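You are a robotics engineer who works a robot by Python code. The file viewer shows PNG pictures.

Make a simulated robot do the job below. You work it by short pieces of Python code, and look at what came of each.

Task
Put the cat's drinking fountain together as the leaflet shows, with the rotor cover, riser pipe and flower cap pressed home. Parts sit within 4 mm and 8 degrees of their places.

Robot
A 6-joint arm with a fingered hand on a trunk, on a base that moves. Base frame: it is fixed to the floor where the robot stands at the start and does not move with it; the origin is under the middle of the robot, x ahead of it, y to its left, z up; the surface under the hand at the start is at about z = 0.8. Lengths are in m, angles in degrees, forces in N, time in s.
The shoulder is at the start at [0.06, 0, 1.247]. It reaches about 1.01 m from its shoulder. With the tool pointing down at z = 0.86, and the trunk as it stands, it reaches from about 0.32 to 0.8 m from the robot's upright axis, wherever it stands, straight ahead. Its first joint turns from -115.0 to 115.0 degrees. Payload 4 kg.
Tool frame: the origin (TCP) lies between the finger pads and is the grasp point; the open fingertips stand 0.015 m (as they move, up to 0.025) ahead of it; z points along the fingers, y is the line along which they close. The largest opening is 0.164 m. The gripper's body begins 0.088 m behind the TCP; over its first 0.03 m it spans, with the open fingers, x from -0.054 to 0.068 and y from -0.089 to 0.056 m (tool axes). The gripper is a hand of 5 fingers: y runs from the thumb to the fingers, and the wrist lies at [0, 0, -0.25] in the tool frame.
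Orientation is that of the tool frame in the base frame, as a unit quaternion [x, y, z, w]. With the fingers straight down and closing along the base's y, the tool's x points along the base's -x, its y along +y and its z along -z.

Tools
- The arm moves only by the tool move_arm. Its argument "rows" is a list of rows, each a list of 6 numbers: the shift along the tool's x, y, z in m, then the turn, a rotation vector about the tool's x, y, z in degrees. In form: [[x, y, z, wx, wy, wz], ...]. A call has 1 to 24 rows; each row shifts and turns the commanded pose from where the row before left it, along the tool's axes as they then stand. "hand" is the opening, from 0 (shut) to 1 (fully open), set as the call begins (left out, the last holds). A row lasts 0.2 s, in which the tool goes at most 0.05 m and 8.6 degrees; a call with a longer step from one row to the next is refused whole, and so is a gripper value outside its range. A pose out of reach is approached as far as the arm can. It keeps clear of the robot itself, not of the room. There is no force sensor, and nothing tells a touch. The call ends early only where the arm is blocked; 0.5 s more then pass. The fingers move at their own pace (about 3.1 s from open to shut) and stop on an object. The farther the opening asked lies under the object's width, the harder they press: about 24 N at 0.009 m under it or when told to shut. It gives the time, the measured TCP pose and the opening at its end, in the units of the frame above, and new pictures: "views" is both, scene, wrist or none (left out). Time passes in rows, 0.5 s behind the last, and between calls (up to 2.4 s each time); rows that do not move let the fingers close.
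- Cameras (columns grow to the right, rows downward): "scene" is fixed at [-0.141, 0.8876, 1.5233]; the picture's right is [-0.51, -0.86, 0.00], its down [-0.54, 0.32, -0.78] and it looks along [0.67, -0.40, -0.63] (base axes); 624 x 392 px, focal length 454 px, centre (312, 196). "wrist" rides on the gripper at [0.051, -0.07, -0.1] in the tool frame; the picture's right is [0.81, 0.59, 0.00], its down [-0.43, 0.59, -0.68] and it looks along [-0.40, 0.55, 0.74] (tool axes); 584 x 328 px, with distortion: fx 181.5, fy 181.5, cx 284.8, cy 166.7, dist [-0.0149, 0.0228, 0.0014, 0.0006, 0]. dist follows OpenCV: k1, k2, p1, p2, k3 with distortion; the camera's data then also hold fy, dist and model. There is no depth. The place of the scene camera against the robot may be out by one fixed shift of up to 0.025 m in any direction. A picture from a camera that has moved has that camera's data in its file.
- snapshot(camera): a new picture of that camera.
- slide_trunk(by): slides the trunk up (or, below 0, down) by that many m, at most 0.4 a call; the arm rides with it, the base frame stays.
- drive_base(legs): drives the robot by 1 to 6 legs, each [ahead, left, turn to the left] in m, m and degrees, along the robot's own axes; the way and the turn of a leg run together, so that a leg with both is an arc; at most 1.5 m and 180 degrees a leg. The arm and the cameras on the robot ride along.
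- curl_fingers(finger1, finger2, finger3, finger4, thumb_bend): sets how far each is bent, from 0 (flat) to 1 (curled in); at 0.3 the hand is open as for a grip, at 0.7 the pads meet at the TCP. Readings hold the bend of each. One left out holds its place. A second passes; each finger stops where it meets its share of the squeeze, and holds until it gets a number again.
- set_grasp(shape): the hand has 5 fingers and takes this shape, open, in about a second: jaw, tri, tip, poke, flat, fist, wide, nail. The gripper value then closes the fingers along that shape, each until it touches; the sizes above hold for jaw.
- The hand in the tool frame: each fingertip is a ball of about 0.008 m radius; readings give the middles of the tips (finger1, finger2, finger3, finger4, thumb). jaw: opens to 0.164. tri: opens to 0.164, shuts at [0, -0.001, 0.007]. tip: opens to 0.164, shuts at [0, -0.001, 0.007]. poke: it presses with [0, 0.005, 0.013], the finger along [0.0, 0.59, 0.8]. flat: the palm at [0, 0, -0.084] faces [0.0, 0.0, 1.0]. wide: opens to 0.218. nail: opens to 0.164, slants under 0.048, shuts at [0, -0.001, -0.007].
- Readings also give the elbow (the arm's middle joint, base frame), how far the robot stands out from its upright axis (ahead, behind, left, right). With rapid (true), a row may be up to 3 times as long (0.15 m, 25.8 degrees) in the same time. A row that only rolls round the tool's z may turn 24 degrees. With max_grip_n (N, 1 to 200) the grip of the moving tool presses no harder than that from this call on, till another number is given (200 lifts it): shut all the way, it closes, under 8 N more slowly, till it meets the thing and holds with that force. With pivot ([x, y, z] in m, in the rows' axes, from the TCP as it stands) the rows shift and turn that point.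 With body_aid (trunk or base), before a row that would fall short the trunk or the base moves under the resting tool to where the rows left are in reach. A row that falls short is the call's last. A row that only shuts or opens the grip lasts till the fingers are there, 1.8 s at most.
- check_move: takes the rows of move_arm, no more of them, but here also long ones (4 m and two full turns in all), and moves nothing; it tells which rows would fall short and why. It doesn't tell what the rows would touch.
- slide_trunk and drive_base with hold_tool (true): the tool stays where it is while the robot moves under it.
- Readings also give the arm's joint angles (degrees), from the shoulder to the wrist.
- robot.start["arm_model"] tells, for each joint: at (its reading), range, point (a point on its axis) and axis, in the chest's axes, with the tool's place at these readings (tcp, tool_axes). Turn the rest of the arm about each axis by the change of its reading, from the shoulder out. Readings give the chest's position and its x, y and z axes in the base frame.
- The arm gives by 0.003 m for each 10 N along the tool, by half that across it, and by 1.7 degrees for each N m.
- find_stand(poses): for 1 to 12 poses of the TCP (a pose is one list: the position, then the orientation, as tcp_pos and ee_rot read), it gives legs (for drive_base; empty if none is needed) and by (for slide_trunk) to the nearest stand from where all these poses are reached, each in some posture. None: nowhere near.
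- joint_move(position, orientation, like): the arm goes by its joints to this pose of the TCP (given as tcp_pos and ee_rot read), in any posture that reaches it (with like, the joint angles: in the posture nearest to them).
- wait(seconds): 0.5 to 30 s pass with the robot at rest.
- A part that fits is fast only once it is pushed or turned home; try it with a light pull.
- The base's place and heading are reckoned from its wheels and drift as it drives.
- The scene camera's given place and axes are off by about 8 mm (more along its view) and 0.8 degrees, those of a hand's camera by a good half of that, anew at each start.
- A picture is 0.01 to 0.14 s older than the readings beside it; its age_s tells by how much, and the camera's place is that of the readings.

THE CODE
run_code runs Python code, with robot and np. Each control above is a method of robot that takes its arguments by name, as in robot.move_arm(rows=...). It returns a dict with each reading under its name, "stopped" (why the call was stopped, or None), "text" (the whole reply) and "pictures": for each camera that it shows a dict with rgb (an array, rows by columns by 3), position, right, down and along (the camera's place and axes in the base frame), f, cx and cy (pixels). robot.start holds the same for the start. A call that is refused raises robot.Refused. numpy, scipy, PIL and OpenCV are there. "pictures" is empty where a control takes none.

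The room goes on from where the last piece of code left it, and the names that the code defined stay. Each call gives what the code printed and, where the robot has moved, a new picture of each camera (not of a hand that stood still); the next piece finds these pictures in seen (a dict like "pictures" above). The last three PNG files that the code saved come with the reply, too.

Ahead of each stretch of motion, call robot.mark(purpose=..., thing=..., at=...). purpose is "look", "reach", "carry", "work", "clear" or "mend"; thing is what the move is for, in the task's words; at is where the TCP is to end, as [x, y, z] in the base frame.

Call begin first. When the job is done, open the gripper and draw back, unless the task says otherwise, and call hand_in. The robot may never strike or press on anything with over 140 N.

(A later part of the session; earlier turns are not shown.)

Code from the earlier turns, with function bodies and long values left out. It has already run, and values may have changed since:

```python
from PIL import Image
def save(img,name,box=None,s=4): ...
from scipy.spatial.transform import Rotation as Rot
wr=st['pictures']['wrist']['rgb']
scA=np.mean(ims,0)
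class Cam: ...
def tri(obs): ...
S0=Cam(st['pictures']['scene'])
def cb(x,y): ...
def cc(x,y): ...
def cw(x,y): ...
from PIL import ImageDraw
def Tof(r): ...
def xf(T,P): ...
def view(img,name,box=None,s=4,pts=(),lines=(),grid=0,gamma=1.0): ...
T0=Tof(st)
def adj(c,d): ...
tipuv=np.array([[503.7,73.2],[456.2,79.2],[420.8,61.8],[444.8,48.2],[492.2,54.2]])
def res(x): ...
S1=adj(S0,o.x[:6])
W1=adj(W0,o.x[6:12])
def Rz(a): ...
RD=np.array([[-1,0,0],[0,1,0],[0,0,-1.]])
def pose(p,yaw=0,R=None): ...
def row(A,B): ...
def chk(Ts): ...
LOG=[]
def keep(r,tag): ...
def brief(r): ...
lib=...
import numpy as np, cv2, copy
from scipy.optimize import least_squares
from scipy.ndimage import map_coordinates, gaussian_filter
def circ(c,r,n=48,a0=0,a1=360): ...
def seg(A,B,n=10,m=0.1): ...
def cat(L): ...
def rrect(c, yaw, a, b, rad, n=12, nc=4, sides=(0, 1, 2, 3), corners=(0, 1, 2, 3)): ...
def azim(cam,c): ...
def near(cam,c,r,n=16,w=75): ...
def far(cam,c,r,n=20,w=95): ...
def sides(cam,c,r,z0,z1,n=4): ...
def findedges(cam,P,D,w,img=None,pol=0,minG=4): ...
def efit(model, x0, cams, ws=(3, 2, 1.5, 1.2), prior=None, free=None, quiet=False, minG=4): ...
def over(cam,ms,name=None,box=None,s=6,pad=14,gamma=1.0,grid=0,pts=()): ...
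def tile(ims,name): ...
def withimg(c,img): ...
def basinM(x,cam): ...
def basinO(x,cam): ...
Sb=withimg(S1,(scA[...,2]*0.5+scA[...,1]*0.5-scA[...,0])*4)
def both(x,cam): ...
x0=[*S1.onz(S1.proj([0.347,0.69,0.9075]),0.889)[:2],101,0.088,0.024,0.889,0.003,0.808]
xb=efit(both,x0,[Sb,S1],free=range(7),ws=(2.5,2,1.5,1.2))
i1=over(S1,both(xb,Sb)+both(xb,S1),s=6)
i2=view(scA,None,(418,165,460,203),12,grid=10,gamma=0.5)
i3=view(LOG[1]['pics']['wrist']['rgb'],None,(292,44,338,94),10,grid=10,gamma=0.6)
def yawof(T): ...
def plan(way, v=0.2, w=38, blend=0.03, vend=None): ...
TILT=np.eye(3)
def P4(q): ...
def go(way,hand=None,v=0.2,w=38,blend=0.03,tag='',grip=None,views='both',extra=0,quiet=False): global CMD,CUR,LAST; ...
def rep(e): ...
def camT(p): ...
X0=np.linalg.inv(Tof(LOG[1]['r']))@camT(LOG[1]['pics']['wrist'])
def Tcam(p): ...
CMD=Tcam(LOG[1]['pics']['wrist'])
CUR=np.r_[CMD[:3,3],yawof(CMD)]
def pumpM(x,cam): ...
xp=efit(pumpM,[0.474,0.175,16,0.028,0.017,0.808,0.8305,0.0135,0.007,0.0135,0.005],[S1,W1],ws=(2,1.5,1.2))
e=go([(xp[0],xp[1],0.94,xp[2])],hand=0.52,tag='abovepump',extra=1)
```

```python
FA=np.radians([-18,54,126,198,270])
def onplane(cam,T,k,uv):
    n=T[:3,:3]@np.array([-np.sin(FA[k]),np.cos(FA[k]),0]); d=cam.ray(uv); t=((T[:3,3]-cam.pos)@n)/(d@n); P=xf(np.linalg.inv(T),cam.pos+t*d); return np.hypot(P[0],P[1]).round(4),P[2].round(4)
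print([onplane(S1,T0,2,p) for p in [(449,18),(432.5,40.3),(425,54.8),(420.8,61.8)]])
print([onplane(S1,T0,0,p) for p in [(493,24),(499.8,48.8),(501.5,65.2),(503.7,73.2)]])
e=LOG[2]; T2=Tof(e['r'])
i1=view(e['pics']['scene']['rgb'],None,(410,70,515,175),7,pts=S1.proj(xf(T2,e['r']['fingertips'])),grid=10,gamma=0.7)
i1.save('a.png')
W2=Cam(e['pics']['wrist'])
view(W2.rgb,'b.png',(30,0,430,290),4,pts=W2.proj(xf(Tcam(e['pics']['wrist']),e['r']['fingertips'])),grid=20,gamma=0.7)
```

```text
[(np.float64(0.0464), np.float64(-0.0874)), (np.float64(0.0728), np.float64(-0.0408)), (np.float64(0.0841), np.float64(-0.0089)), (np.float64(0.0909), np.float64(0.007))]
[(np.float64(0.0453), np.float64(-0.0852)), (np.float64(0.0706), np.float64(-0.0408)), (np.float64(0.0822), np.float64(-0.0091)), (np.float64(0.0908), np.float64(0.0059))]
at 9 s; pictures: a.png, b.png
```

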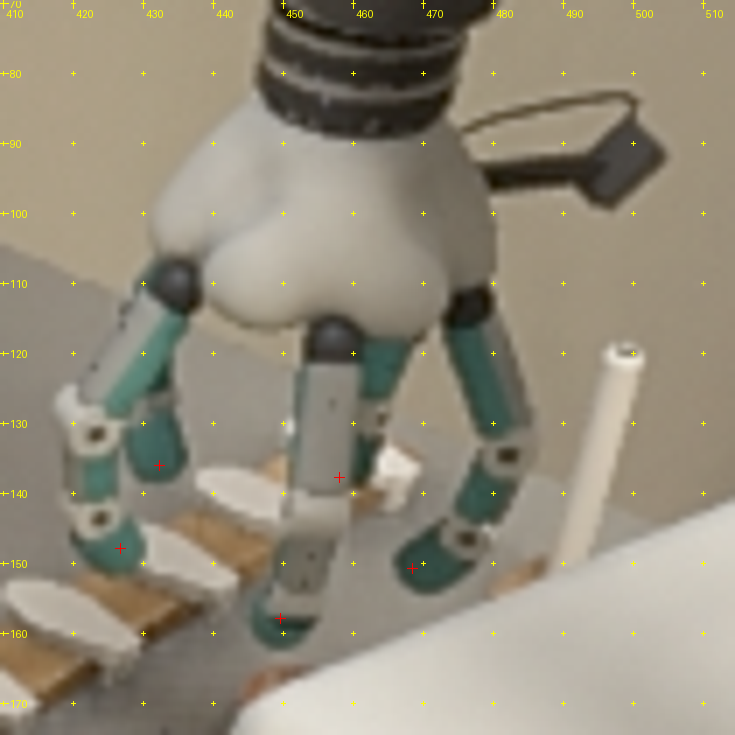

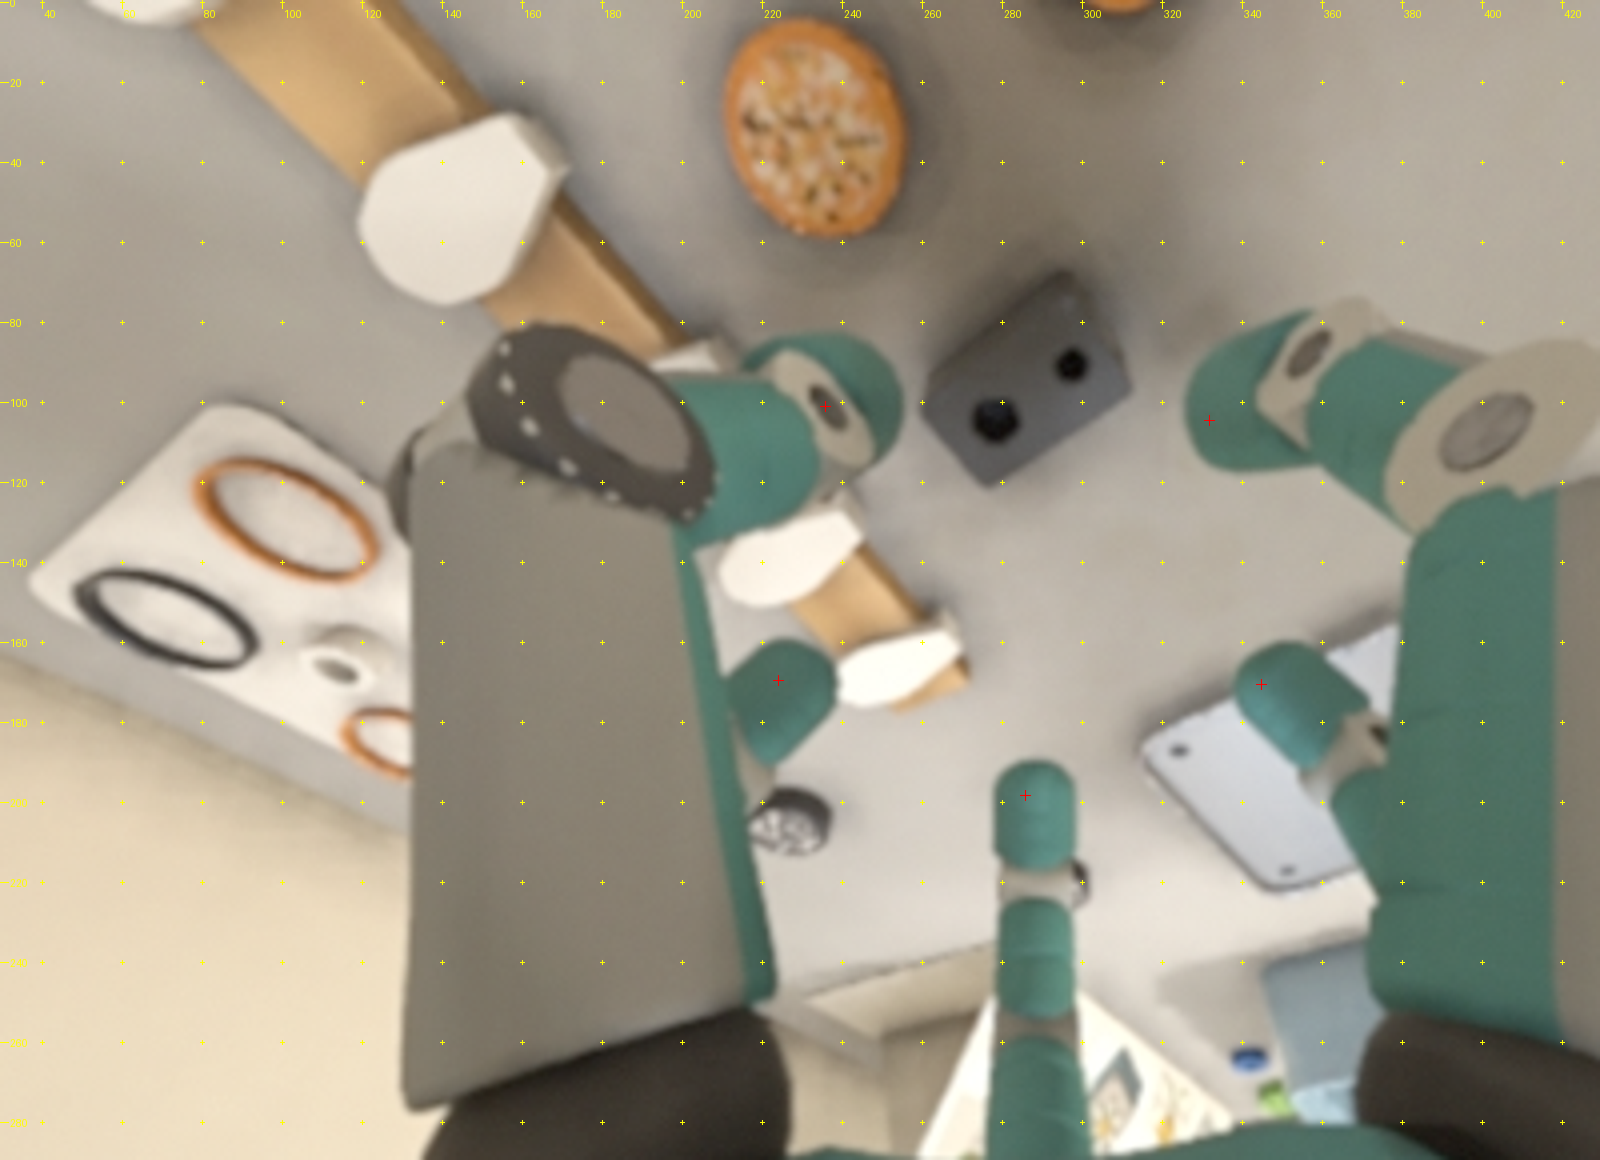

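```python
lib2 = r'''
from scipy.optimize import brentq
LK=(0.052,0.034,0.017)
def finger(k,tip):
    tip=np.asarray(tip,float); u=np.array([np.cos(FA[k]),np.sin(FA[k]),0]); B=u*0.046+[0,0,-0.086]
    d=tip-B; L=min(np.linalg.norm(d),sum(LK)-1e-5); ez=d/np.linalg.norm(d)
    f=lambda t:LK[0]+LK[1]*np.exp(1j*t)+LK[2]*np.exp(2j*t)
    t=brentq(lambda t:abs(f(t))-L,0,2.0); a=np.angle(f(t)); o=u-ez*(u@ez); o/=np.linalg.norm(o)
    dr=lambda an:ez*np.cos(an)+o*np.sin(an)
    P1=B+LK[0]*dr(a); P2=P1+LK[1]*dr(a-t)
    return np.array([B,P1,P2,tip])
def handballs(tips):
    S=[]
    for k in range(5):
        J=finger(k,tips[k])
        for i,(r0,r1) in enumerate([(0.0115,0.0125),(0.0115,0.0105),(0.0105,0.009)]):
            for t in np.linspace(0,1,9 if i==0 else 6): S.append([*(J[i]*(1-t)+J[i+1]*t),r0*(1-t)+r1*t])
    return np.array(S)
def ballmask(cam,B,pad=1.5):
    H,W=cam.rgb.shape[:2]; g=np.stack(np.meshgrid(np.arange(0,W,2.),np.arange(0,H,2.)),-1); d=cam.ray(g.reshape(-1,2)+0.5); m=np.zeros(len(d),bool)
    for b in B:
        v=b[:3]-cam.pos; L=np.linalg.norm(v)
        m|=d@v/L>np.cos(np.arcsin(min(1,b[3]/L))+pad/cam.K[0,0])
    return np.kron(m.reshape(g.shape[:2]),np.ones((2,2),bool))[:H,:W].astype(bool)
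def E6(d):
    T=np.eye(4); T[:3,:3]=Rot.from_rotvec(d[3:6]).as_matrix(); T[:3,3]=d[:3]; return T
PAR={}; PRI={}; VIEWS={}; OBJ={}; ITEMS={}
def setp(n,x,sd=None,mean=None):
    PAR[n]=np.array(x,float)
    PRI[n]=(np.array(x if mean is None else mean,float),np.broadcast_to(np.array(1e3 if sd is None else sd,float),PAR[n].shape).copy())
def addview(i,kind='wrist',name=None,img=None,extra=None):
    e=LOG[i]; name=name or kind[0]+str(i); c=Cam(e['pics'][kind]); 
    if img is not None: c.rgb=img
    V={'kind':kind,'cam':c,'log':i}; B=handballs(e['r']['fingertips'])
    if extra is not None: B=np.r_[B,extra]
    if 'wrist' in e['pics']:
        T=Tcam(e['pics']['wrist']); T2=Tof(e['r']); T[:3,3]=(T[:3,3]+T2[:3,3])/2
        if 'cmd' in e and np.linalg.norm(e['cmd'][:3,3]-T[:3,3])<0.0025: T[:3,3]=(2*T[:3,3]+e['cmd'][:3,3])/3
    else: T=Tof(e['r'])
    V['T']=T; V['pose']='p%d'%i
    if V['pose'] not in PAR: setp(V['pose'],np.zeros(6),[0.0006]*3+[0.002]*3); e['T']=T
    VIEWS[name]=V; cc_=getcam(name); Tt=gettool(i)
    B[:,:3]=xf(Tt,B[:,:3])
    if kind=='scene': B=np.r_[B,[[*xf(Tt,[0,0,z]),r] for z,r in[(-0.11,0.055),(-0.15,0.04),(-0.19,0.04),(-0.23,0.04),(-0.27,0.05)]],[[*xf(Tt,[0.051,-0.07,-0.105]),0.022]]]
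    m=ballmask(cc_,B)
    if kind=='wrist': m[283:]=True
    c.mask=m
    return name
def gettool(i,P=None):
    P=PAR if P is None else P; return LOG[i]['T']@E6(P['p%d'%i])
def getcam(n,P=None):
    P=PAR if P is None else P; V=VIEWS[n]; c=copy.copy(V['cam'])
    if V['kind']=='scene':
        d=P['SC']; c.pos=c.pos+d[:3]; c.R=Rot.from_rotvec(d[3:6]).as_matrix()@c.R
    else:
        T=gettool(V['log'],P)@X0@E6(P['HE']); c.pos=T[:3,3]; c.R=T[:3,:3]
    c.name=n; c.kind=V['kind']; return c
def addobj(n,fn,deps,held=False): OBJ[n]=(fn,deps,held)
def curves(v,o,P=None):
    # returns the camera (in the tool frame, flipped upright, for held things) and the curves
    P=PAR if P is None else P; fn,deps,held=OBJ[o]; c=getcam(v,P)
    if held:
        T=np.linalg.inv(held(P,VIEWS[v]['log'])); c.pos=xf(T,c.pos); c.R=T[:3,:3]@c.R
    return c,fn(c,*[P[d] for d in deps])
def deps_of(v,o):
    V=VIEWS[v]; d=list(OBJ[o][1])+(['SC'] if V['kind']=='scene' else ['HE',V['pose']])
    if OBJ[o][2]: d+=[V['pose']]+getattr(OBJ[o][2],'deps',[])
    return list(dict.fromkeys(d))
def detect(v,o,w):
    c,M=curves(v,o); ITEMS[(v,o)]=[findedges(c,m[0],m[1],w,pol=(m[2] if len(m)>2 else 0)) for m in M]
    for m,E in zip(M,ITEMS[(v,o)]):
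        if len(m)>3: E[2][:]&=m[3]
def resid(v,o,P=None):
    c,M=curves(v,o,P)
    return np.concatenate([((c.proj(m[0])-q)*n).sum(1)[ok] for m,(q,n,ok,b) in zip(M,ITEMS[(v,o)])])
PTS=[]  # (view, function(P)->3D point, deps, uv, sigma)
def solve(pairs,free,ws=(2.5,1.5,1.2),old=(),its=4,sig=0.45,quiet=False,usepts=True):
    pairs=list(pairs); allp=list(dict.fromkeys(pairs+list(old)))
    if free=='all': free=list(dict.fromkeys(sum([deps_of(*p) for p in allp],[])))
    idx={};n=0
    for k in free: idx[k]=n; n+=len(PAR[k])
    for w in ws:
        for p in pairs:
            if w: detect(*p,w)
        for it in range(its):
            H=np.zeros((n,n)); g=np.zeros(n)
            blocks=[(lambda P,p=p:resid(*p,P)/sig,deps_of(*p),True) for p in allp]
            if usepts: blocks+=[(lambda P,q=q:(getcam(q[0],P).proj(q[1](P))-q[3]).ravel()/q[4],q[2]+(['SC'] if VIEWS[q[0]]['kind']=='scene' else ['HE',VIEWS[q[0]]['pose']]),False) for q in PTS]
            for f,ds,rob in blocks:
                ds=[d for d in dict.fromkeys(ds) if d in idx]
                if not ds: continue
                r=f(PAR)
                if len(r)==0: continue
                J=[];I=[]
                for d in ds:
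                    for j in range(len(PAR[d])):
                        if PRI[d][1][j]<1e-7: continue
                        P=dict(PAR); P[d]=PAR[d].copy(); P[d][j]+=1e-6; J.append((f(P)-r)/1e-6); I.append(idx[d]+j)
                J=np.array(J).T; wt=1/(1+(r/(1.0 if it>0 else 2.5))**2) if rob else np.ones(len(r))
                if rob: wt=wt*min(1,40/len(r))
                H[np.ix_(I,I)]+=J.T@(J*wt[:,None]); g[I]+=J.T@(r*wt)
            for k in free:
                m,s=PRI[k]; s=np.maximum(s,1e-8); sl=np.arange(idx[k],idx[k]+len(s)); H[sl,sl]+=1/s**2; g[sl]+=(PAR[k]-m)/s**2
            D=1/np.sqrt(np.diag(H)); C=np.linalg.inv(H*D*D[:,None])*D*D[:,None]; dx=-C@g
            for k in free: PAR[k]=PAR[k]+dx[idx[k]:idx[k]+len(PAR[k])]
    SD={k:np.sqrt(np.diag(C))[idx[k]:idx[k]+len(PAR[k])] for k in free}
    if not quiet:
        print(' '.join('%s/%s:%d,%.2f'%(v,o,len(r),np.median(np.abs(r)) if len(r) else 0) for v,o in pairs for r in [resid(v,o)]))
    return SD
def pp(SD,*ks):
    for k in ks or SD: print(' ',k,np.round(PAR[k],4),'sd(e-3)',np.round(SD[k]*1e3,1) if k in SD else '')
def show(v,os_,name=None,size=600,gamma=0.75,pad=12,box=None,grid=0):
    c0=getcam(v); U=[]
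    for o in ([os_] if isinstance(os_,str) else os_):
        c,M=curves(v,o); U+=[c.proj(m[0])[m[3]] if len(m)>3 else c.proj(m[0]) for m in M]
    A=np.concatenate(U); H,W=c0.rgb.shape[:2]
    if box is None: box=(max(0,A[:,0].min()-pad),max(0,A[:,1].min()-pad),min(W,A[:,0].max()+pad),min(H,A[:,1].max()+pad))
    box=tuple(int(round(b)) for b in box); s=size/max(box[2]-box[0],box[3]-box[1])
    im=view(c0.rgb,None,box,s,gamma=gamma,grid=grid); d=ImageDraw.Draw(im); sx=im.width/(box[2]-box[0]); sy=im.height/(box[3]-box[1])
    cols=[(255,0,0),(0,255,0),(255,255,0),(255,0,255),(0,200,255)]
    for i,u in enumerate(U):
        for p in u:
            x,y=(p[0]+0.5-box[0])*sx,(p[1]+0.5-box[1])*sy; d.rectangle([x-0.5,y-0.5,x+0.6,y+0.6],fill=cols[i%5])
    if name: im.save(name)
    return im
def outside(cam,c,r): return np.hypot(cam.pos[0]-c[0],cam.pos[1]-c[1])>r*1.3
def cylsil(cam,x,y,r,z0,z1,top=False,sd=False):
    c=(x,y); L=[far(cam,(x,y,z1),r,20,88),near(cam,(x,y,z0),r,14,70)]
    if top: L.append(near(cam,(x,y,z1),r,14,70))
    if sd: L.append(sides(cam,c,r,z0,z1))
    return L
def tipsil(cam,T,tips,ks):
    L=[]
    for k in ks:
        J=xf(T,finger(k,tips[k])); c=J[3]; v=c-cam.pos; D=np.linalg.norm(v); v/=D; a=J[3]-J[2]; a-=v*(a@v); a/=np.linalg.norm(a); b=np.cross(v,a)
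        t=np.radians(np.linspace(-85,85,12))[:,None]; R=0.008; rr=R*np.sqrt(1-(R/D)**2)
        L.append((c-v*R*R/D+rr*(a*np.cos(t)+b*np.sin(t)),-a*np.sin(t)+b*np.cos(t)))
    return L
'''
open('/workdir/lib2.py','w').write(lib2); exec(lib2)
def refresh(e):
    for k in ('wrist','scene'):
        s=[robot.snapshot(camera=k)['pictures'][k] for _ in range(3)]
        p=dict(s[-1]); p['rgb']=np.mean([x['rgb'].astype(float) for x in s],0)
        if k in e['pics']: print(k,'diff to reply picture',np.abs(p['rgb']-e['pics'][k]['rgb']).mean().round(2),p['position']-e['pics'][k]['position'],end='; ')
        e['pics'][k]=p
    print()
refresh(LOG[2])
setp('SC',np.r_[S1.pos-S0.pos,Rot.from_matrix(S1.R@S0.R.T).as_rotvec()],[0.015]*3+[0.01]*3,np.zeros(6))
setp('HE',np.zeros(6),[0.003]*3+[0.006]*3)
setp('zt',[0.806],0.02)
addview(0,'scene',img=scA); addview(0); addview(1); addview(2); addview(1,'scene'); addview(2,'scene')
PRI['p0'][1][:]=[0.002,0.002,0.0006,0.002,0.002,0.004]
def f_pump(cam,p,s,zt):
    x=[p[0],p[1],p[2],s[0],s[1],zt[0],zt[0]+s[2],s[3],s[4],s[5],s[6]]; return pumpV(x,cam)
def pumpV(x,cam):
    cx,cy,yaw,a,b,z0,z1,h1,r1,h2,r2=x
    u=np.array([np.cos(np.radians(yaw)),np.sin(np.radians(yaw)),0]); c=np.array([cx,cy,z1]); v=np.array([-u[1],u[0],0])
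    vis=np.repeat([(cam.pos-c)@n>h for n,h in [(u,a),(v,b),(-u,a),(-v,b)]],8)
    return [rrect(c,yaw,a,b,0.002,nc=0,n=8)+(0,~vis),circ(c+u*h1,r1,16)+(0,),circ(c-u*h2,r2,16)+(0,),rrect([cx,cy,z0],yaw,a,b,0.002,nc=0,n=8)+(0,vis)]
setp('pump',xp[:3]); setp('pumpS',[0.028,0.0175,0.024,0.011,0.007,0.017,0.0045],0.002); addobj('pump',f_pump,['pump','pumpS','zt'])
def f_pod(cam,p,s,zt): return cylsil(cam,p[0],p[1],s[0],zt[0],zt[0]+s[1])
setp('orS',[0.019,0.012],0.003); setp('blS',[0.017,0.012],0.003)
for n,p,s in [('or1',(0.5065,0.1005),'orS'),('or2',(0.421,0.081),'orS'),('bl1',(0.675,0.353),'blS'),('bl2',(0.562,0.459),'blS')]:
    setp(n,p); addobj(n,f_pod,[n,s,'zt'])
def f_ring(cam,p,s,zt):
    z0=zt[0]+s[2]; z1=z0+s[3]; c=p
    return [far(cam,(*c,z1),s[0],20,80),near(cam,(*c,z0),s[0],20,80),near(cam,(*c,z1),s[1],12,50),far(cam,(*c,z0),s[1],12,50)]
setp('rOS',[0.0225,0.020,0.003,0.004],0.001); setp('rBS',[0.0205,0.018,0.003,0.004],0.001)
for n,p,s in [('tB1',(0.7258,0.2228),'rBS'),('tO1',(0.7436,0.1358),'rOS'),('tO2',(0.813,0.2403),'rOS'),('tB2',(0.8308,0.1533),'rBS')]:
    setp(n,p); addobj(n,f_ring,[n,s,'zt'])
def f_lidh(cam,p,s,zt):
    return [circ((p[0]+s[0]*np.cos(a),p[1]+s[0]*np.sin(a),zt[0]+s[1]),s[2],10)+(1,) for a in np.radians(p[2]+45+90*np.arange(4))]
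hs=np.array([S1.onz(cb(*p)-0.5,0.81) for p in [(478,696),(263,876),(566,1059),(773,854)]]); print(hs)
setp('lid',[*hs.mean(0)[:2],np.degrees(np.arctan2(*(hs[1]-hs[3])[[1,0]]))-45]); setp('lidS',[np.linalg.norm(hs[1]-hs[3])/2,0.003,0.004],[0.003,0.0015,0.001]); addobj('lidh',f_lidh,['lid','lidS','zt'])
def f_tips(i,ks): return lambda cam: tipsil(cam,np.eye(4),LOG[i]['r']['fingertips'],ks)
def held_tool(P,i): return gettool(i,P)
for i in (0,1,2): addobj('tips%d'%i,f_tips(i,range(5)),[],held_tool)
PTS.append(('s0',lambda P:xf(gettool(0,P),LOG[0]['r']['fingertips']),['p0'],tipuv,0.8))
prs=[('s0',o) for o in ['pump','or1','or2','bl1','bl2','tB1','tB2','tO1','tO2','lidh']]
prs+=[(v,o) for v in('w0','w1') for o in ['pump','or1','bl1','bl2','tB1','tO1','tO2','lidh']]
SD=solve(prs,'all',ws=(3,2,1.5))
ims=[show('w2',['pump','or1'],size=600),show('w2',['tB2','tO1','tO2','bl1','lidh'],size=900)]; tile(ims,'a.png')
pp(SD,'HE','SC','zt','pump','pumpS','orS','blS','rOS','rBS','lid','lidS','p0','p1')
```

```text
wrist diff to reply picture 3.49 [0. 0. 0.]; scene diff to reply picture 0.7 [0. 0. 0.]; 
[[0.4681 0.3647 0.81  ]
 [0.4296 0.49   0.81  ]
 [0.3057 0.452  0.81  ]
 [0.3435 0.3272 0.81  ]]
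s0/pump:64,0.12 s0/or1:34,0.23 s0/or2:34,0.38 s0/bl1:34,0.09 s0/bl2:34,0.11 s0/tB1:64,0.19 s0/tB2:64,0.19 s0/tO1:64,0.11 s0/tO2:64,0.11 s0/lidh:21,0.13 w0/pump:64,0.10 w0/or1:34,0.33 w0/bl1:34,0.11 w0/bl2:34,0.07 w0/tB1:64,0.09 w0/tO1:46,0.06 w0/tO2:64,0.09 w0/lidh:4,0.37 w1/pump:64,0.07 w1/or1:33,0.43 w1/bl1:34,0.08 w1/bl2:34,0.12 w1/tB1:64,0.10 w1/tO1:47,0.09 w1/tO2:64,0.10 w1/lidh:4,0.38
  HE [ 0.0009  0.      0.003   0.0049  0.0011 -0.0018] sd(e-3) [2.8 2.1 1.3 3.5 4.3 3.8]
  SC [ 0.009   0.006  -0.0202  0.0069 -0.009  -0.0036] sd(e-3) [6.1 6.6 4.  2.7 2.3 4.9]
  zt [0.8077] sd(e-3) [3.2]
  pump [ 0.4753  0.1765 16.4859] sd(e-3) [  2.3   2.3 570.2]
  pumpS [0.0283 0.0176 0.0234 0.0105 0.0069 0.0169 0.0044] sd(e-3) [0.3 0.3 0.5 0.3 0.2 0.3 0.2]
  orS [0.0204 0.0123] sd(e-3) [0.2 0.6]
  blS [0.021  0.0137] sd(e-3) [0.3 0.7]
  rOS [0.0254 0.0204 0.0027 0.0038] sd(e-3) [0.3 0.3 0.6 0.5]
  rBS [0.0192 0.0196 0.0041 0.0011] sd(e-3) [0.3 0.4 0.6 0.6]
  lid [ 0.3849  0.4089 16.5598] sd(e-3) [  2.7   2.9 391.8]
  lidS [ 0.0928 -0.001   0.0036] sd(e-3) [0.8 0.7 0.4]
  p0 [-0.0002  0.0009 -0.0003 -0.0002 -0.0003 -0.001 ] sd(e-3) [0.8 0.8 0.5 1.6 1.6 1.9]
  p1 [ 0.     -0.0001  0.0002  0.0006  0.0008 -0.0001] sd(e-3) [0.6 0.6 0.5 1.6 1.6 1.8]
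at 9 s; pictures: a.png
```

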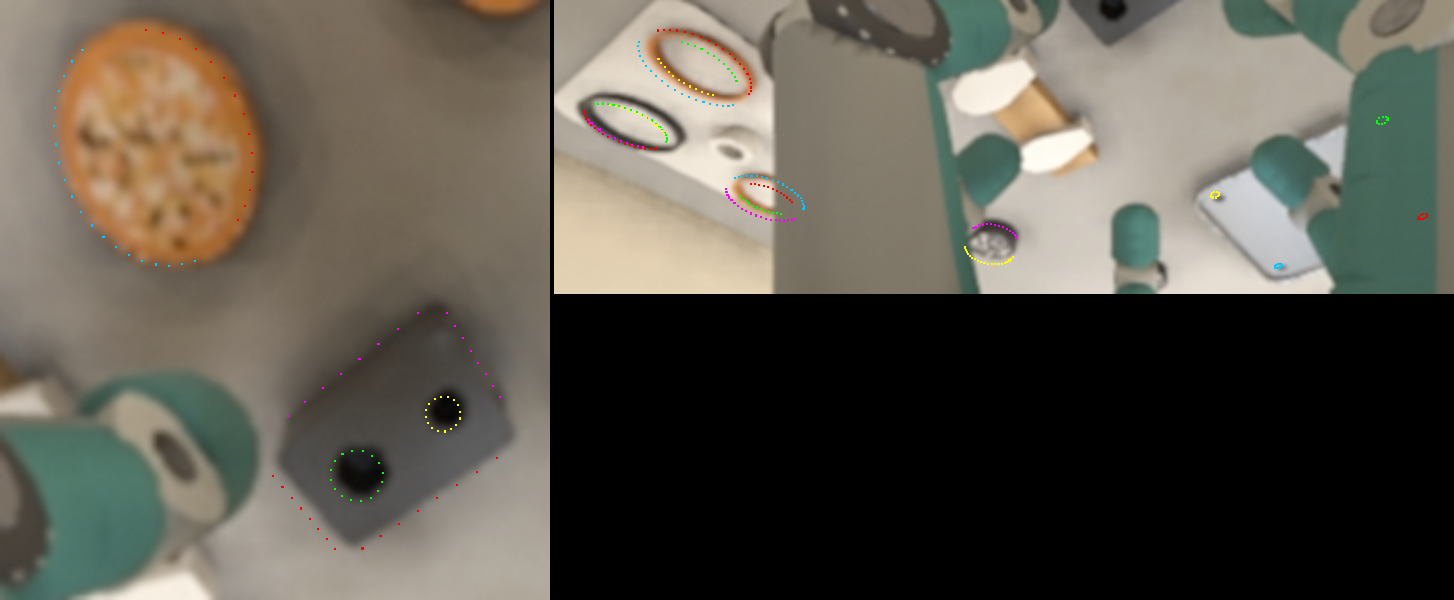

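```python
CH={}
def detect(v,o,w):
    c,M=curves(v,o); img=CH[o](np.asarray(c.rgb,float)) if o in CH else None
    ITEMS[(v,o)]=[findedges(c,m[0],m[1],w,img=img,pol=(m[2] if len(m)>2 else 0)) for m in M]
    for m,E in zip(M,ITEMS[(v,o)]):
        if len(m)>3: E[2][:]&=m[3]
def pol(L,p): return [l+(p,) for l in L]
sat=lambda a:150*(a[...,0]-a[...,2])/(a[...,0]+a[...,2]+20)
CH['or1']=CH['or2']=sat
def f_podo(cam,p,s,zt): return pol(cylsil(cam,p[0],p[1],s[0],zt[0],zt[0]+s[1]),1)
def f_podb(cam,p,s,zt): return pol(cylsil(cam,p[0],p[1],s[0],zt[0],zt[0]+s[1]),-1)
for n in('or1','or2'): addobj(n,f_podo,[n,'orS','zt'])
for n in('bl1','bl2'): addobj(n,f_podb,[n,'blS','zt'])
def f_ring(cam,p,s,zt):
    z0=zt[0]+s[2]; z1=z0+s[3]; c=p
    return pol([far(cam,(*c,z1),s[0],20,80),near(cam,(*c,z0),s[0],20,80)],-1)+pol([near(cam,(*c,z1),s[1],12,50),far(cam,(*c,z0),s[1],12,50)],1)
setp('rOS',[0.0235,0.021,0.003,0.004],0.001); setp('rBS',[0.0235,0.021,0.003,0.004],0.001)
for n in ('tB1','tB2'): addobj(n,f_ring,[n,'rBS','zt'])
for n in ('tO1','tO2'): addobj(n,f_ring,[n,'rOS','zt']); CH[n]=lambda a:a[...,2]
def f_lidh(cam,p,s,zt):
    return [circ((p[0]+s[0]*np.cos(a),p[1]+s[0]*np.sin(a),zt[0]+s[1]),s[2],10)+(-1,) for a in np.radians(p[2]+45+90*np.arange(4))]
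addobj('lidh',f_lidh,['lid','lidS','zt']); PAR['lidS'][1:]=[0.003,0.004]
prs2=prs+[('w2',o) for o in ['pump','or1','bl1','tB2','tO1','tO2','lidh']]
SD=solve(prs2,'all',ws=(3,3,2,1.5))
ims=[show('w2',['pump','or1'],size=500),show('w2',['tB2','tO1','tO2'],size=500),show('w2',['tips2'],size=500)]; tile(ims,'a.png')
pp(SD,'HE','SC','zt','pump','pumpS','orS','blS','rOS','rBS','lid','lidS','p0','p1','p2')
```

```text
s0/pump:64,0.14 s0/or1:34,0.16 s0/or2:34,0.18 s0/bl1:34,0.09 s0/bl2:34,0.10 s0/tB1:64,0.10 s0/tB2:64,0.08 s0/tO1:64,0.07 s0/tO2:64,0.08 s0/lidh:40,0.08 w0/pump:64,0.13 w0/or1:34,0.20 w0/bl1:34,0.14 w0/bl2:34,0.06 w0/tB1:64,0.11 w0/tO1:46,0.09 w0/tO2:64,0.17 w0/lidh:7,0.07 w1/pump:64,0.06 w1/or1:34,0.16 w1/bl1:34,0.13 w1/bl2:34,0.11 w1/tB1:64,0.14 w1/tO1:46,0.09 w1/tO2:64,0.15 w1/lidh:7,0.16 w2/pump:63,0.20 w2/or1:34,0.24 w2/bl1:24,0.18 w2/tB2:64,0.19 w2/tO1:61,0.31 w2/tO2:7,0.15 w2/lidh:10,0.08
  HE [-0.0014 -0.0003  0.0001  0.0019  0.0009 -0.0019] sd(e-3) [2.1 1.9 1.  2.5 3.5 3.6]
  SC [-0.0051  0.0205 -0.0141  0.0095 -0.0137 -0.0045] sd(e-3) [4.8 4.6 3.  1.9 1.8 4.6]
  zt [0.8015] sd(e-3) [1.9]
  pump [ 0.4764  0.177  16.4583] sd(e-3) [  1.9   1.7 444. ]
  pumpS [0.0292 0.0183 0.0223 0.0111 0.0071 0.017  0.0046] sd(e-3) [0.2 0.2 0.5 0.2 0.1 0.2 0.1]
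  orS [0.0222 0.0133] sd(e-3) [0.1 0.5]
  blS [0.0216 0.0138] sd(e-3) [0.3 0.6]
  rOS [0.026  0.021  0.003  0.0035] sd(e-3) [0.2 0.3 0.5 0.4]
  rBS [0.0257 0.0214 0.003  0.0039] sd(e-3) [0.2 0.3 0.5 0.4]
  lid [ 0.3841  0.4156 16.6186] sd(e-3) [  2.4   1.9 307. ]
  lidS [0.0929 0.006  0.0042] sd(e-3) [0.5 0.5 0.2]
  p0 [ 0.0003  0.0012  0.      0.0005 -0.0009 -0.0004] sd(e-3) [0.7 0.7 0.5 1.5 1.5 1.5]
  p1 [0.0001 0.0001 0.0006 0.0009 0.001  0.0001] sd(e-3) [0.5 0.5 0.5 1.5 1.5 1.4]
  p2 [-0.0001 -0.0002 -0.0007 -0.0012  0.0001 -0.0003] sd(e-3) [0.5 0.5 0.6 1.5 1.5 1.4]
at 9 s; pictures: a.png
```

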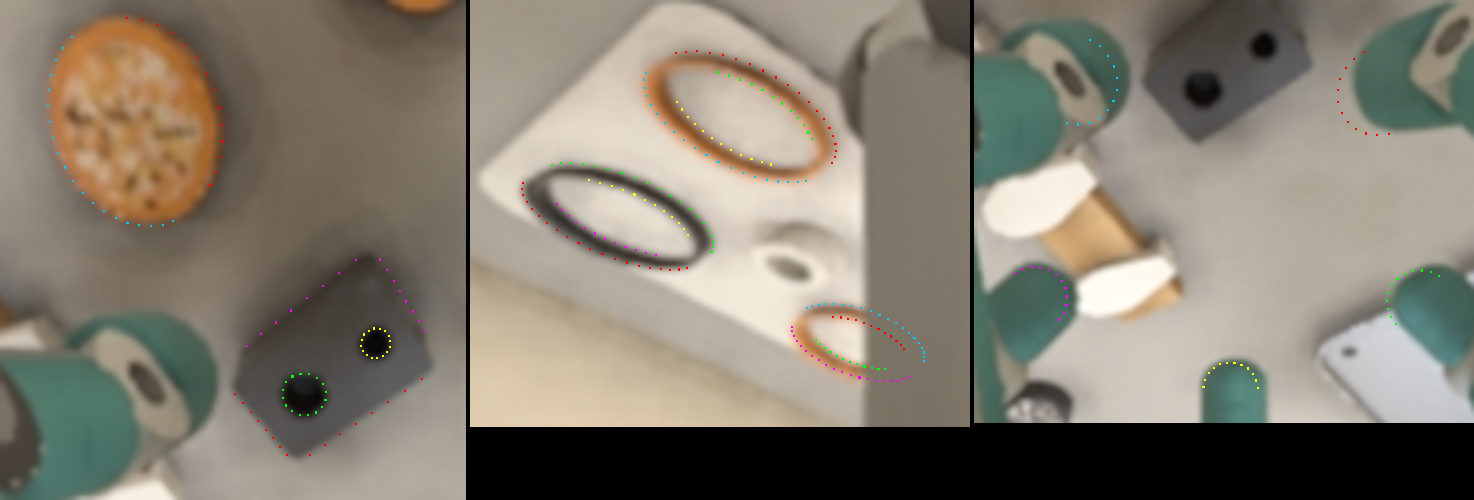

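```python
teal=lambda a:200*(a[...,1]-a[...,0])/(a[...,0]+a[...,1]+20)
def detect(v,o,w):
    c,M=curves(v,o); img=CH[o](np.asarray(c.rgb,float)) if o in CH else None
    if o.startswith('tips'): c.mask=None
    ITEMS[(v,o)]=[findedges(c,m[0],m[1],w,img=img,pol=(m[2] if len(m)>2 else 0)) for m in M]
    for m,E in zip(M,ITEMS[(v,o)]):
        if len(m)>3: E[2][:]&=m[3]
def addtips(i,ks=range(5),sd=0.0008):
    n='tips%d'%i; setp(n,np.zeros(15),sd)
    addobj(n,lambda cam,d:tipsil(cam,np.eye(4),np.array(LOG[i]['r']['fingertips'])+d.reshape(5,3),ks),[n],held_tool); CH[n]=teal
addtips(2); addtips(1,[0,2,4]); addtips(0,[0,1,2,3,4])
PTS.clear()
prs3=prs2+[('w2','tips2'),('w1','tips1'),('s0','tips0'),('s2','tips2')]
PAR['HE'][0]-=0.001
SD=solve(prs3,'all',ws=(4,3,2,1.5),quiet=True)
pp(SD,'HE','SC','zt','pump','pumpS','tips2','tips1','tips0','p0','p1','p2')
ims=[show('w2',['tips2'],size=500),show('w1',['tips1'],size=600),show('s0',['tips0'],size=400)]; tile(ims,'a.png')
```

```text
HE [-0.0032  0.0002  0.0013  0.0032 -0.0009 -0.0015] sd(e-3) [0.5 0.5 0.5 1.9 2.7 2.6]
  SC [ 0.0028  0.0128 -0.0183  0.01   -0.0145 -0.0054] sd(e-3) [3.4 3.4 2.6 1.8 1.6 3.4]
  zt [0.8038] sd(e-3) [1.]
  pump [ 0.4786  0.1757 16.3629] sd(e-3) [  0.7   0.6 403.3]
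  pumpS [0.029  0.0182 0.0222 0.011  0.0071 0.0169 0.0045] sd(e-3) [0.2 0.2 0.4 0.2 0.1 0.2 0.1]
  tips2 [ 0.0014  0.0002  0.0002 -0.0003 -0.0012 -0.0017 -0.001   0.0008  0.0013 -0.0007  0.0005  0.0005  0.0006 -0.0002 -0.0002] sd(e-3) [0.3 0.4 0.5 0.4 0.5 0.5 0.4 0.5 0.5 0.4 0.4 0.5 0.4 0.4 0.7]
  tips1 [ 0.0004 -0.0003 -0.0001  0.      0.      0.     -0.0001  0.0003 -0.0007  0.      0.      0.     -0.     -0.0002 -0.0001] sd(e-3) [0.5 0.5 0.7 0.8 0.8 0.8 0.5 0.6 0.6 0.8 0.8 0.8 0.8 0.5 0.8]
  tips0 [ 0.0007 -0.0004  0.0002 -0.      0.0002  0.0002 -0.0003  0.0002 -0.0002 -0.0003  0.0003 -0.0001  0.0004 -0.0001  0.0004] sd(e-3) [0.6 0.7 0.6 0.7 0.7 0.6 0.7 0.7 0.6 0.7 0.7 0.6 0.6 0.7 0.6]
  p0 [ 0.0007  0.0018  0.0005  0.0005 -0.0013 -0.0002] sd(e-3) [0.6 0.6 0.5 1.4 1.4 1.5]
  p1 [ 0.0002  0.0005  0.0009  0.0006  0.0014 -0.    ] sd(e-3) [0.5 0.5 0.5 1.4 1.5 1.4]
  p2 [-0.     -0.0007 -0.0014 -0.0012  0.0002 -0.0002] sd(e-3) [0.5 0.5 0.5 1.5 1.5 1.4]
at 9 s; pictures: a.png
```

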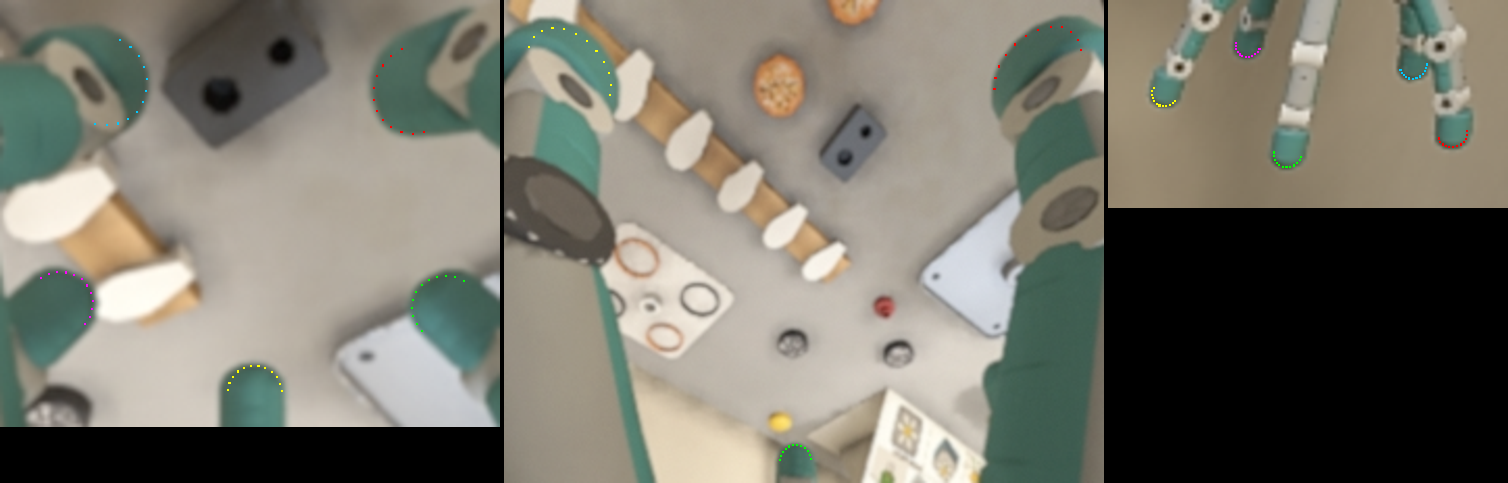

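```python
def rebias(dp=(0,0,0),rv=(0,0,0)):
    # tell the bookkeeping that the true commanded pose differs from the believed one
    global CMD,CUR
    CMD=CMD.copy(); CMD[:3,3]+=dp; CMD[:3,:3]=Rot.from_rotvec(rv,degrees=True).as_matrix()@CMD[:3,:3]; CUR=np.r_[CMD[:3,3],CUR[3]+rv[2]]
rebias((-0.001,0,-0.0003),(-0.05,-0.07,-0.05))
e=go([(0.4786,0.1757,0.858,16.4)],hand=0.44,v=0.15,tag='pump_near',extra=1); refresh(e)
i=len(LOG)-1; addview(i); addtips(i)
def place(v,objs,free=(),ws=(5,3,2,1.5)): return solve([(v,o) for o in objs],[VIEWS[v]['pose']]+list(free),ws=ws)
CAL=list(prs3)
new=[('w3',o) for o in['pump','tips3','lidh','tB2','tO1','bl1']]
SD=solve(new,'all',ws=(4,3,2,1.5),old=CAL); CAL+=new
pp(SD,'HE','zt','pump','pumpS','p3','tips3'); print(gettool(3)[:3,3],e['r']['fingertips'])
tile([show('w3',['pump','tips3'],size=800)],'a.png')
```

```text
#3 pump_near t=10.2 tcp [0.4786 0.1731 0.8562] d_cmd(mm) [ 0.  -2.6 -1.8] w 0.0728 | cam-derived d(mm) [ 0.2  0.  -1. ] rot [-0.15 -0.04 -0.15] bend [0.53, 0.53, 0.53, 0.53, 0.52]
wrist diff to reply picture 7.21 [0. 0. 0.]; scene diff to reply picture 0.7 [0. 0. 0.]; 
w3/pump:57,0.19 w3/tips3:49,0.18 w3/lidh:10,0.09 w3/tB2:37,0.13 w3/tO1:60,0.27 w3/bl1:0,0.00
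  HE [-0.0034  0.0001  0.0015  0.0028 -0.0004 -0.0027] sd(e-3) [0.4 0.4 0.5 1.6 2.4 2.4]
  zt [0.802] sd(e-3) [0.8]
  pump [ 0.4789  0.1762 16.6037] sd(e-3) [  0.5   0.5 332.3]
  pumpS [0.0289 0.0181 0.0226 0.0111 0.0071 0.0169 0.0046] sd(e-3) [0.2 0.1 0.4 0.2 0.1 0.2 0.1]
  p3 [ 0.0001 -0.0003 -0.0008 -0.001  -0.001   0.0011] sd(e-3) [0.4 0.4 0.5 1.5 1.4 1.3]
  tips3 [ 0.0004 -0.0001  0.0001 -0.      0.0008 -0.0008  0.      0.0001 -0.0002 -0.0008 -0.0008 -0.0002  0.0015  0.0002  0.0005] sd(e-3) [0.3 0.5 0.7 0.3 0.6 0.6 0.5 0.6 0.6 0.5 0.4 0.6 0.4 0.4 0.7]
[0.4786 0.1745 0.8578] [[0.0407, -0.0129, 0.0064], [0.0261, 0.0349, 0.0071], [-0.0262, 0.0356, 0.0063], [-0.0407, -0.013, 0.0061], [0.0002, -0.0445, 0.0055]]
at 10 s; pictures: scene, wrist, a.png
```

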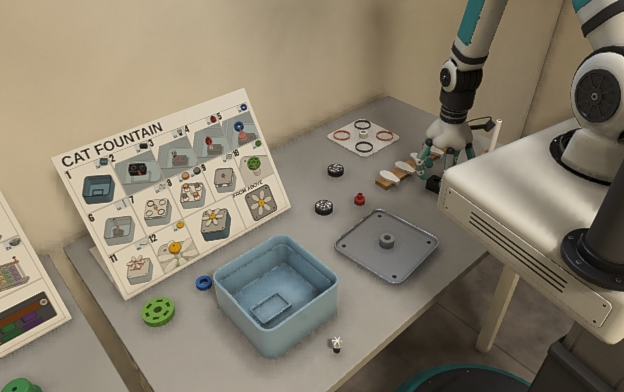

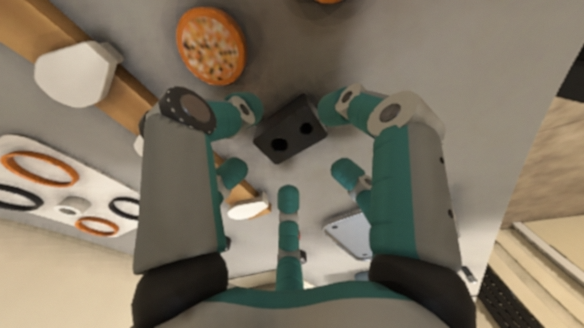

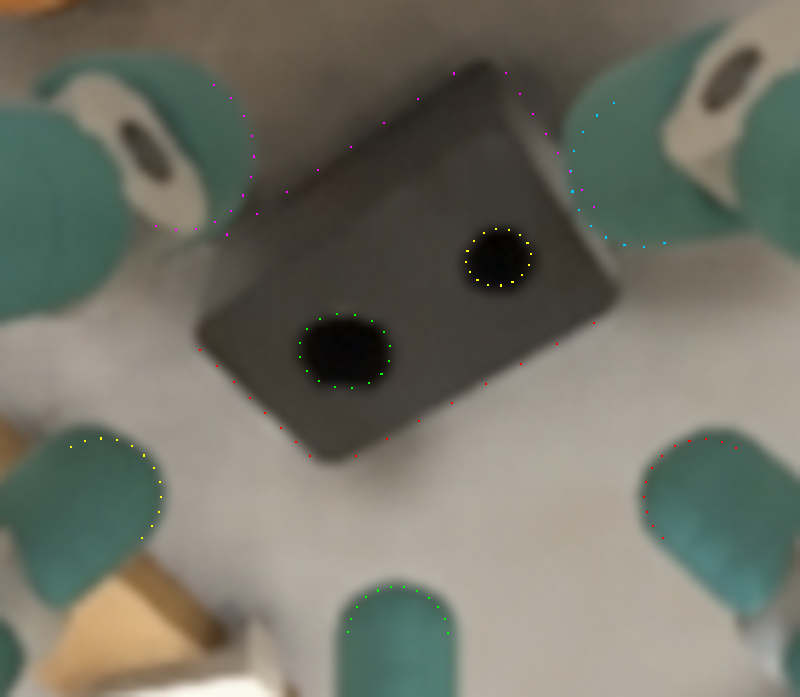

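```python
e=go([(0.4789,0.1770,0.8240,16.6)],v=0.1,tag='pump_down',views='none')
e=go([],hand=0,grip=12,tag='pump_grip',extra=1); refresh(e); print(np.array(e['r']['fingertips']))
i=len(LOG)-1; addview(i)
setp('pump2',PAR['pump']); addobj('pump2',f_pump,['pump2','pumpS','zt'])
SD=solve([('w%d'%i,'pump2')],['pump2'],ws=(5,3,2,1.5)); pp(SD)
show('w%d'%i,['pump2'],'a.png',size=700,pad=40)
```

```text
#4 pump_down t=11.0 tcp [0.4773 0.1755 0.8241] d_cmd(mm) [-1.6 -1.5  0.1] w 0.0728 bend [0.53, 0.53, 0.53, 0.53, 0.52]
#5 pump_grip t=13.4 tcp [0.4773 0.1757 0.8243] d_cmd(mm) [-1.6 -1.3  0.3] w 0.0452 | cam-derived d(mm) [-2.3 -0.7  1.4] rot [-0.05 -0.04  0.06] bend [0.57, 0.63, 0.63, 0.56, 0.6]
wrist diff to reply picture 2.99 [0. 0. 0.]; scene diff to reply picture 0.7 [0. 0. 0.]; 
[[ 0.0334 -0.011   0.0057]
 [ 0.013   0.0196  0.0066]
 [-0.0137  0.0204  0.0051]
 [-0.0347 -0.0111  0.006 ]
 [-0.0002 -0.0265  0.0066]]
w5/pump2:37,0.27
  pump2 [ 0.4795  0.1745 17.4103] sd(e-3) [  0.1   0.1 462.5]
at 13 s; pictures: scene, wrist, a.png
```

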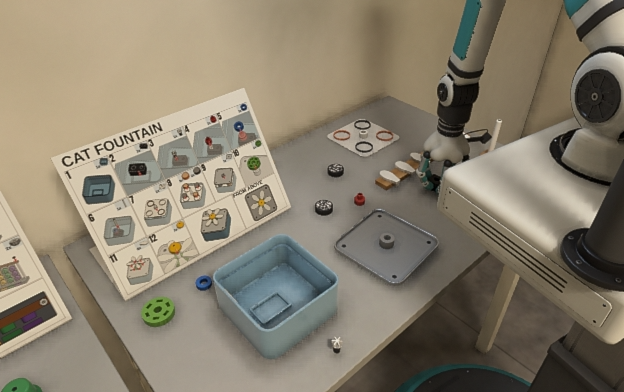

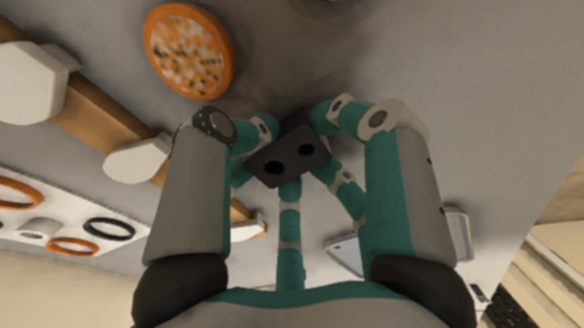

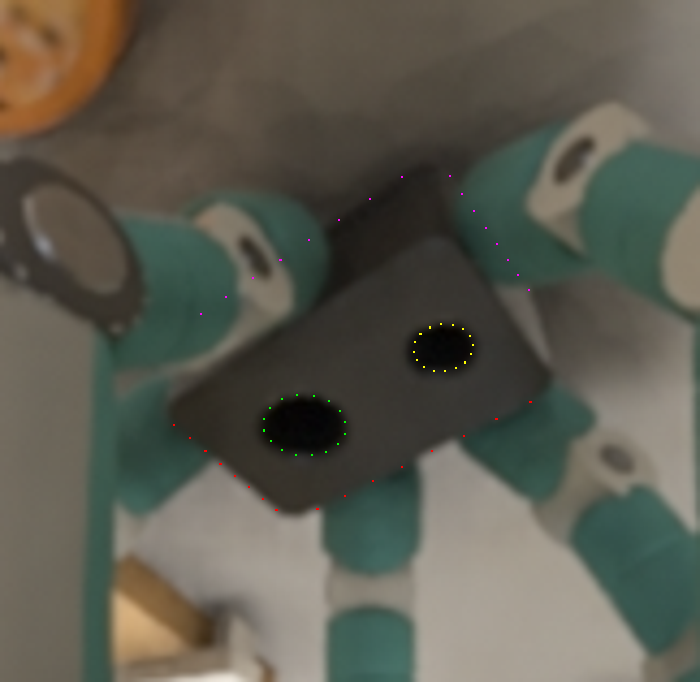

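```python
def uv2(yaw): a=np.radians(yaw); return np.array([np.cos(a),np.sin(a),0]),np.array([-np.sin(a),np.cos(a),0])
def inrim(cam,P,b,s,zt,m=0.002):
    zr=zt[0]+s[2]; t=(zr-P[:,2])/(cam.pos[2]-P[:,2]); Q=P+(cam.pos-P)*t[:,None]-[b[0],b[1],0]; u,v=uv2(b[2]); a=s[0]-s[3]-m
    x=np.maximum(np.abs(Q@u)-(a-s[1]),0); y=np.maximum(np.abs(Q@v)-(a-s[1]),0); return np.hypot(x,y)<s[1]
def facing(cam,PD):
    P,D=PD; N=np.c_[D[:,1],-D[:,0],0*D[:,0]]; V=cam.pos-P; return (N*V).sum(1)/np.linalg.norm(V,axis=1)
def f_basinO(cam,b,s,zt):
    top=rrect([b[0],b[1],zt[0]+s[2]],b[2],s[0],s[0],s[1]); bot=rrect([b[0],b[1],zt[0]],b[2],s[0],s[0],s[1])
    return [top+(1,facing(cam,top)<-0.03),bot+(1,facing(cam,bot)>0.1)]
def f_basinI(cam,b,s,zt):
    a=s[0]-s[3]; inn=rrect([b[0],b[1],zt[0]+s[2]],b[2],a,a,s[1]-s[3])
    return [inn+(-1,facing(cam,inn)>0.05)]
def f_seat(cam,b,s,zt,q):
    u,v=uv2(b[2]); c=np.array([b[0],b[1],zt[0]+q[4]+q[5]])+u*q[0]+v*q[6]
    ti=rrect(c,b[2],q[1],q[2],0.001,nc=0,n=10); to=rrect(c,b[2],q[1]+q[3],q[2]+q[3],0.001,nc=0,n=10)
    bi=rrect(c-[0,0,q[5]],b[2],q[1],q[2],0.001,nc=0,n=10); bo=rrect(c-[0,0,q[5]],b[2],q[1]+q[3],q[2]+q[3],0.001,nc=0,n=10)
    vis=lambda m:inrim(cam,m[0],b,s,zt)
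    return [ti+(-1,vis(ti)&(facing(cam,ti)<-0.15)),bi+(1,vis(bi)&(facing(cam,bi)<-0.15)),to+(1,vis(to)&(facing(cam,to)>0.15)),bo+(-1,vis(bo)&(facing(cam,bo)>0.15))]
blue=lambda a:300*(a[...,2]*0.5+a[...,1]*0.5-a[...,0])/(a.mean(-1)+20)
s0=getcam('s0'); c=s0.onz(S1.proj([xb[0],xb[1],xb[5]]),PAR['zt'][0]+0.079)
setp('basin',[c[0],c[1],100.7]); setp('basinS',[0.086,0.023,0.079,0.004],[0.003,0.003,0.003,0.001])
addobj('basinO',f_basinO,['basin','basinS','zt']); addobj('basinI',f_basinI,['basin','basinS','zt']); CH['basinO']=blue
setp('seatS',[0.017,0.029,0.018,0.003,0.003,0.005,0],[0.002,0.001,0.001,0.001,0.001,0.001,1e-8]); addobj('seat',f_seat,['basin','basinS','zt','seatS'])
SD=solve([('s0','basinO'),('s0','basinI')],['basin','basinS']); pp(SD)
u,v=uv2(PAR['basin'][2]); seat=np.r_[PAR['basin'][:2],0]+u*0.017; print(seat)
robot.mark(purpose='carry',thing='pump',at=[seat[0],seat[1],0.827])
e=go([(0.479,0.177,0.90,20),(0.45,0.40,0.95,58),(seat[0],seat[1],0.935,PAR['basin'][2])],v=0.22,blend=0.06,tag='pump_over',extra=1); refresh(e); print(np.array(e['r']['fingertips']))
```

```text
s0/basinO:64,0.11 s0/basinI:31,0.15
  basin [  0.3681   0.6879 100.6008] sd(e-3) [  0.6   0.3 189.9]
  basinS [0.0872 0.024  0.0809 0.0043] sd(e-3) [0.4 1.  1.1 0.6]
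[0.365  0.7047 0.    ]
#6 pump_over t=17.1 tcp [0.3615 0.7026 0.9366] d_cmd(mm) [-3.5 -2.1  1.6] w 0.0446 | cam-derived d(mm) [-4.6 -0.6  2.8] rot [ 0.17 -0.    0.14] bend [0.57, 0.63, 0.63, 0.56, 0.6]
wrist diff to reply picture 8.55 [0. 0. 0.]; scene diff to reply picture 0.7 [0. 0. 0.]; 
[[ 0.0328 -0.012   0.0057]
 [ 0.0126  0.0185  0.0064]
 [-0.0141  0.0189  0.0046]
 [-0.0347 -0.0111  0.006 ]
 [-0.0002 -0.0265  0.0066]]
at 17 s; pictures: scene, wrist
```

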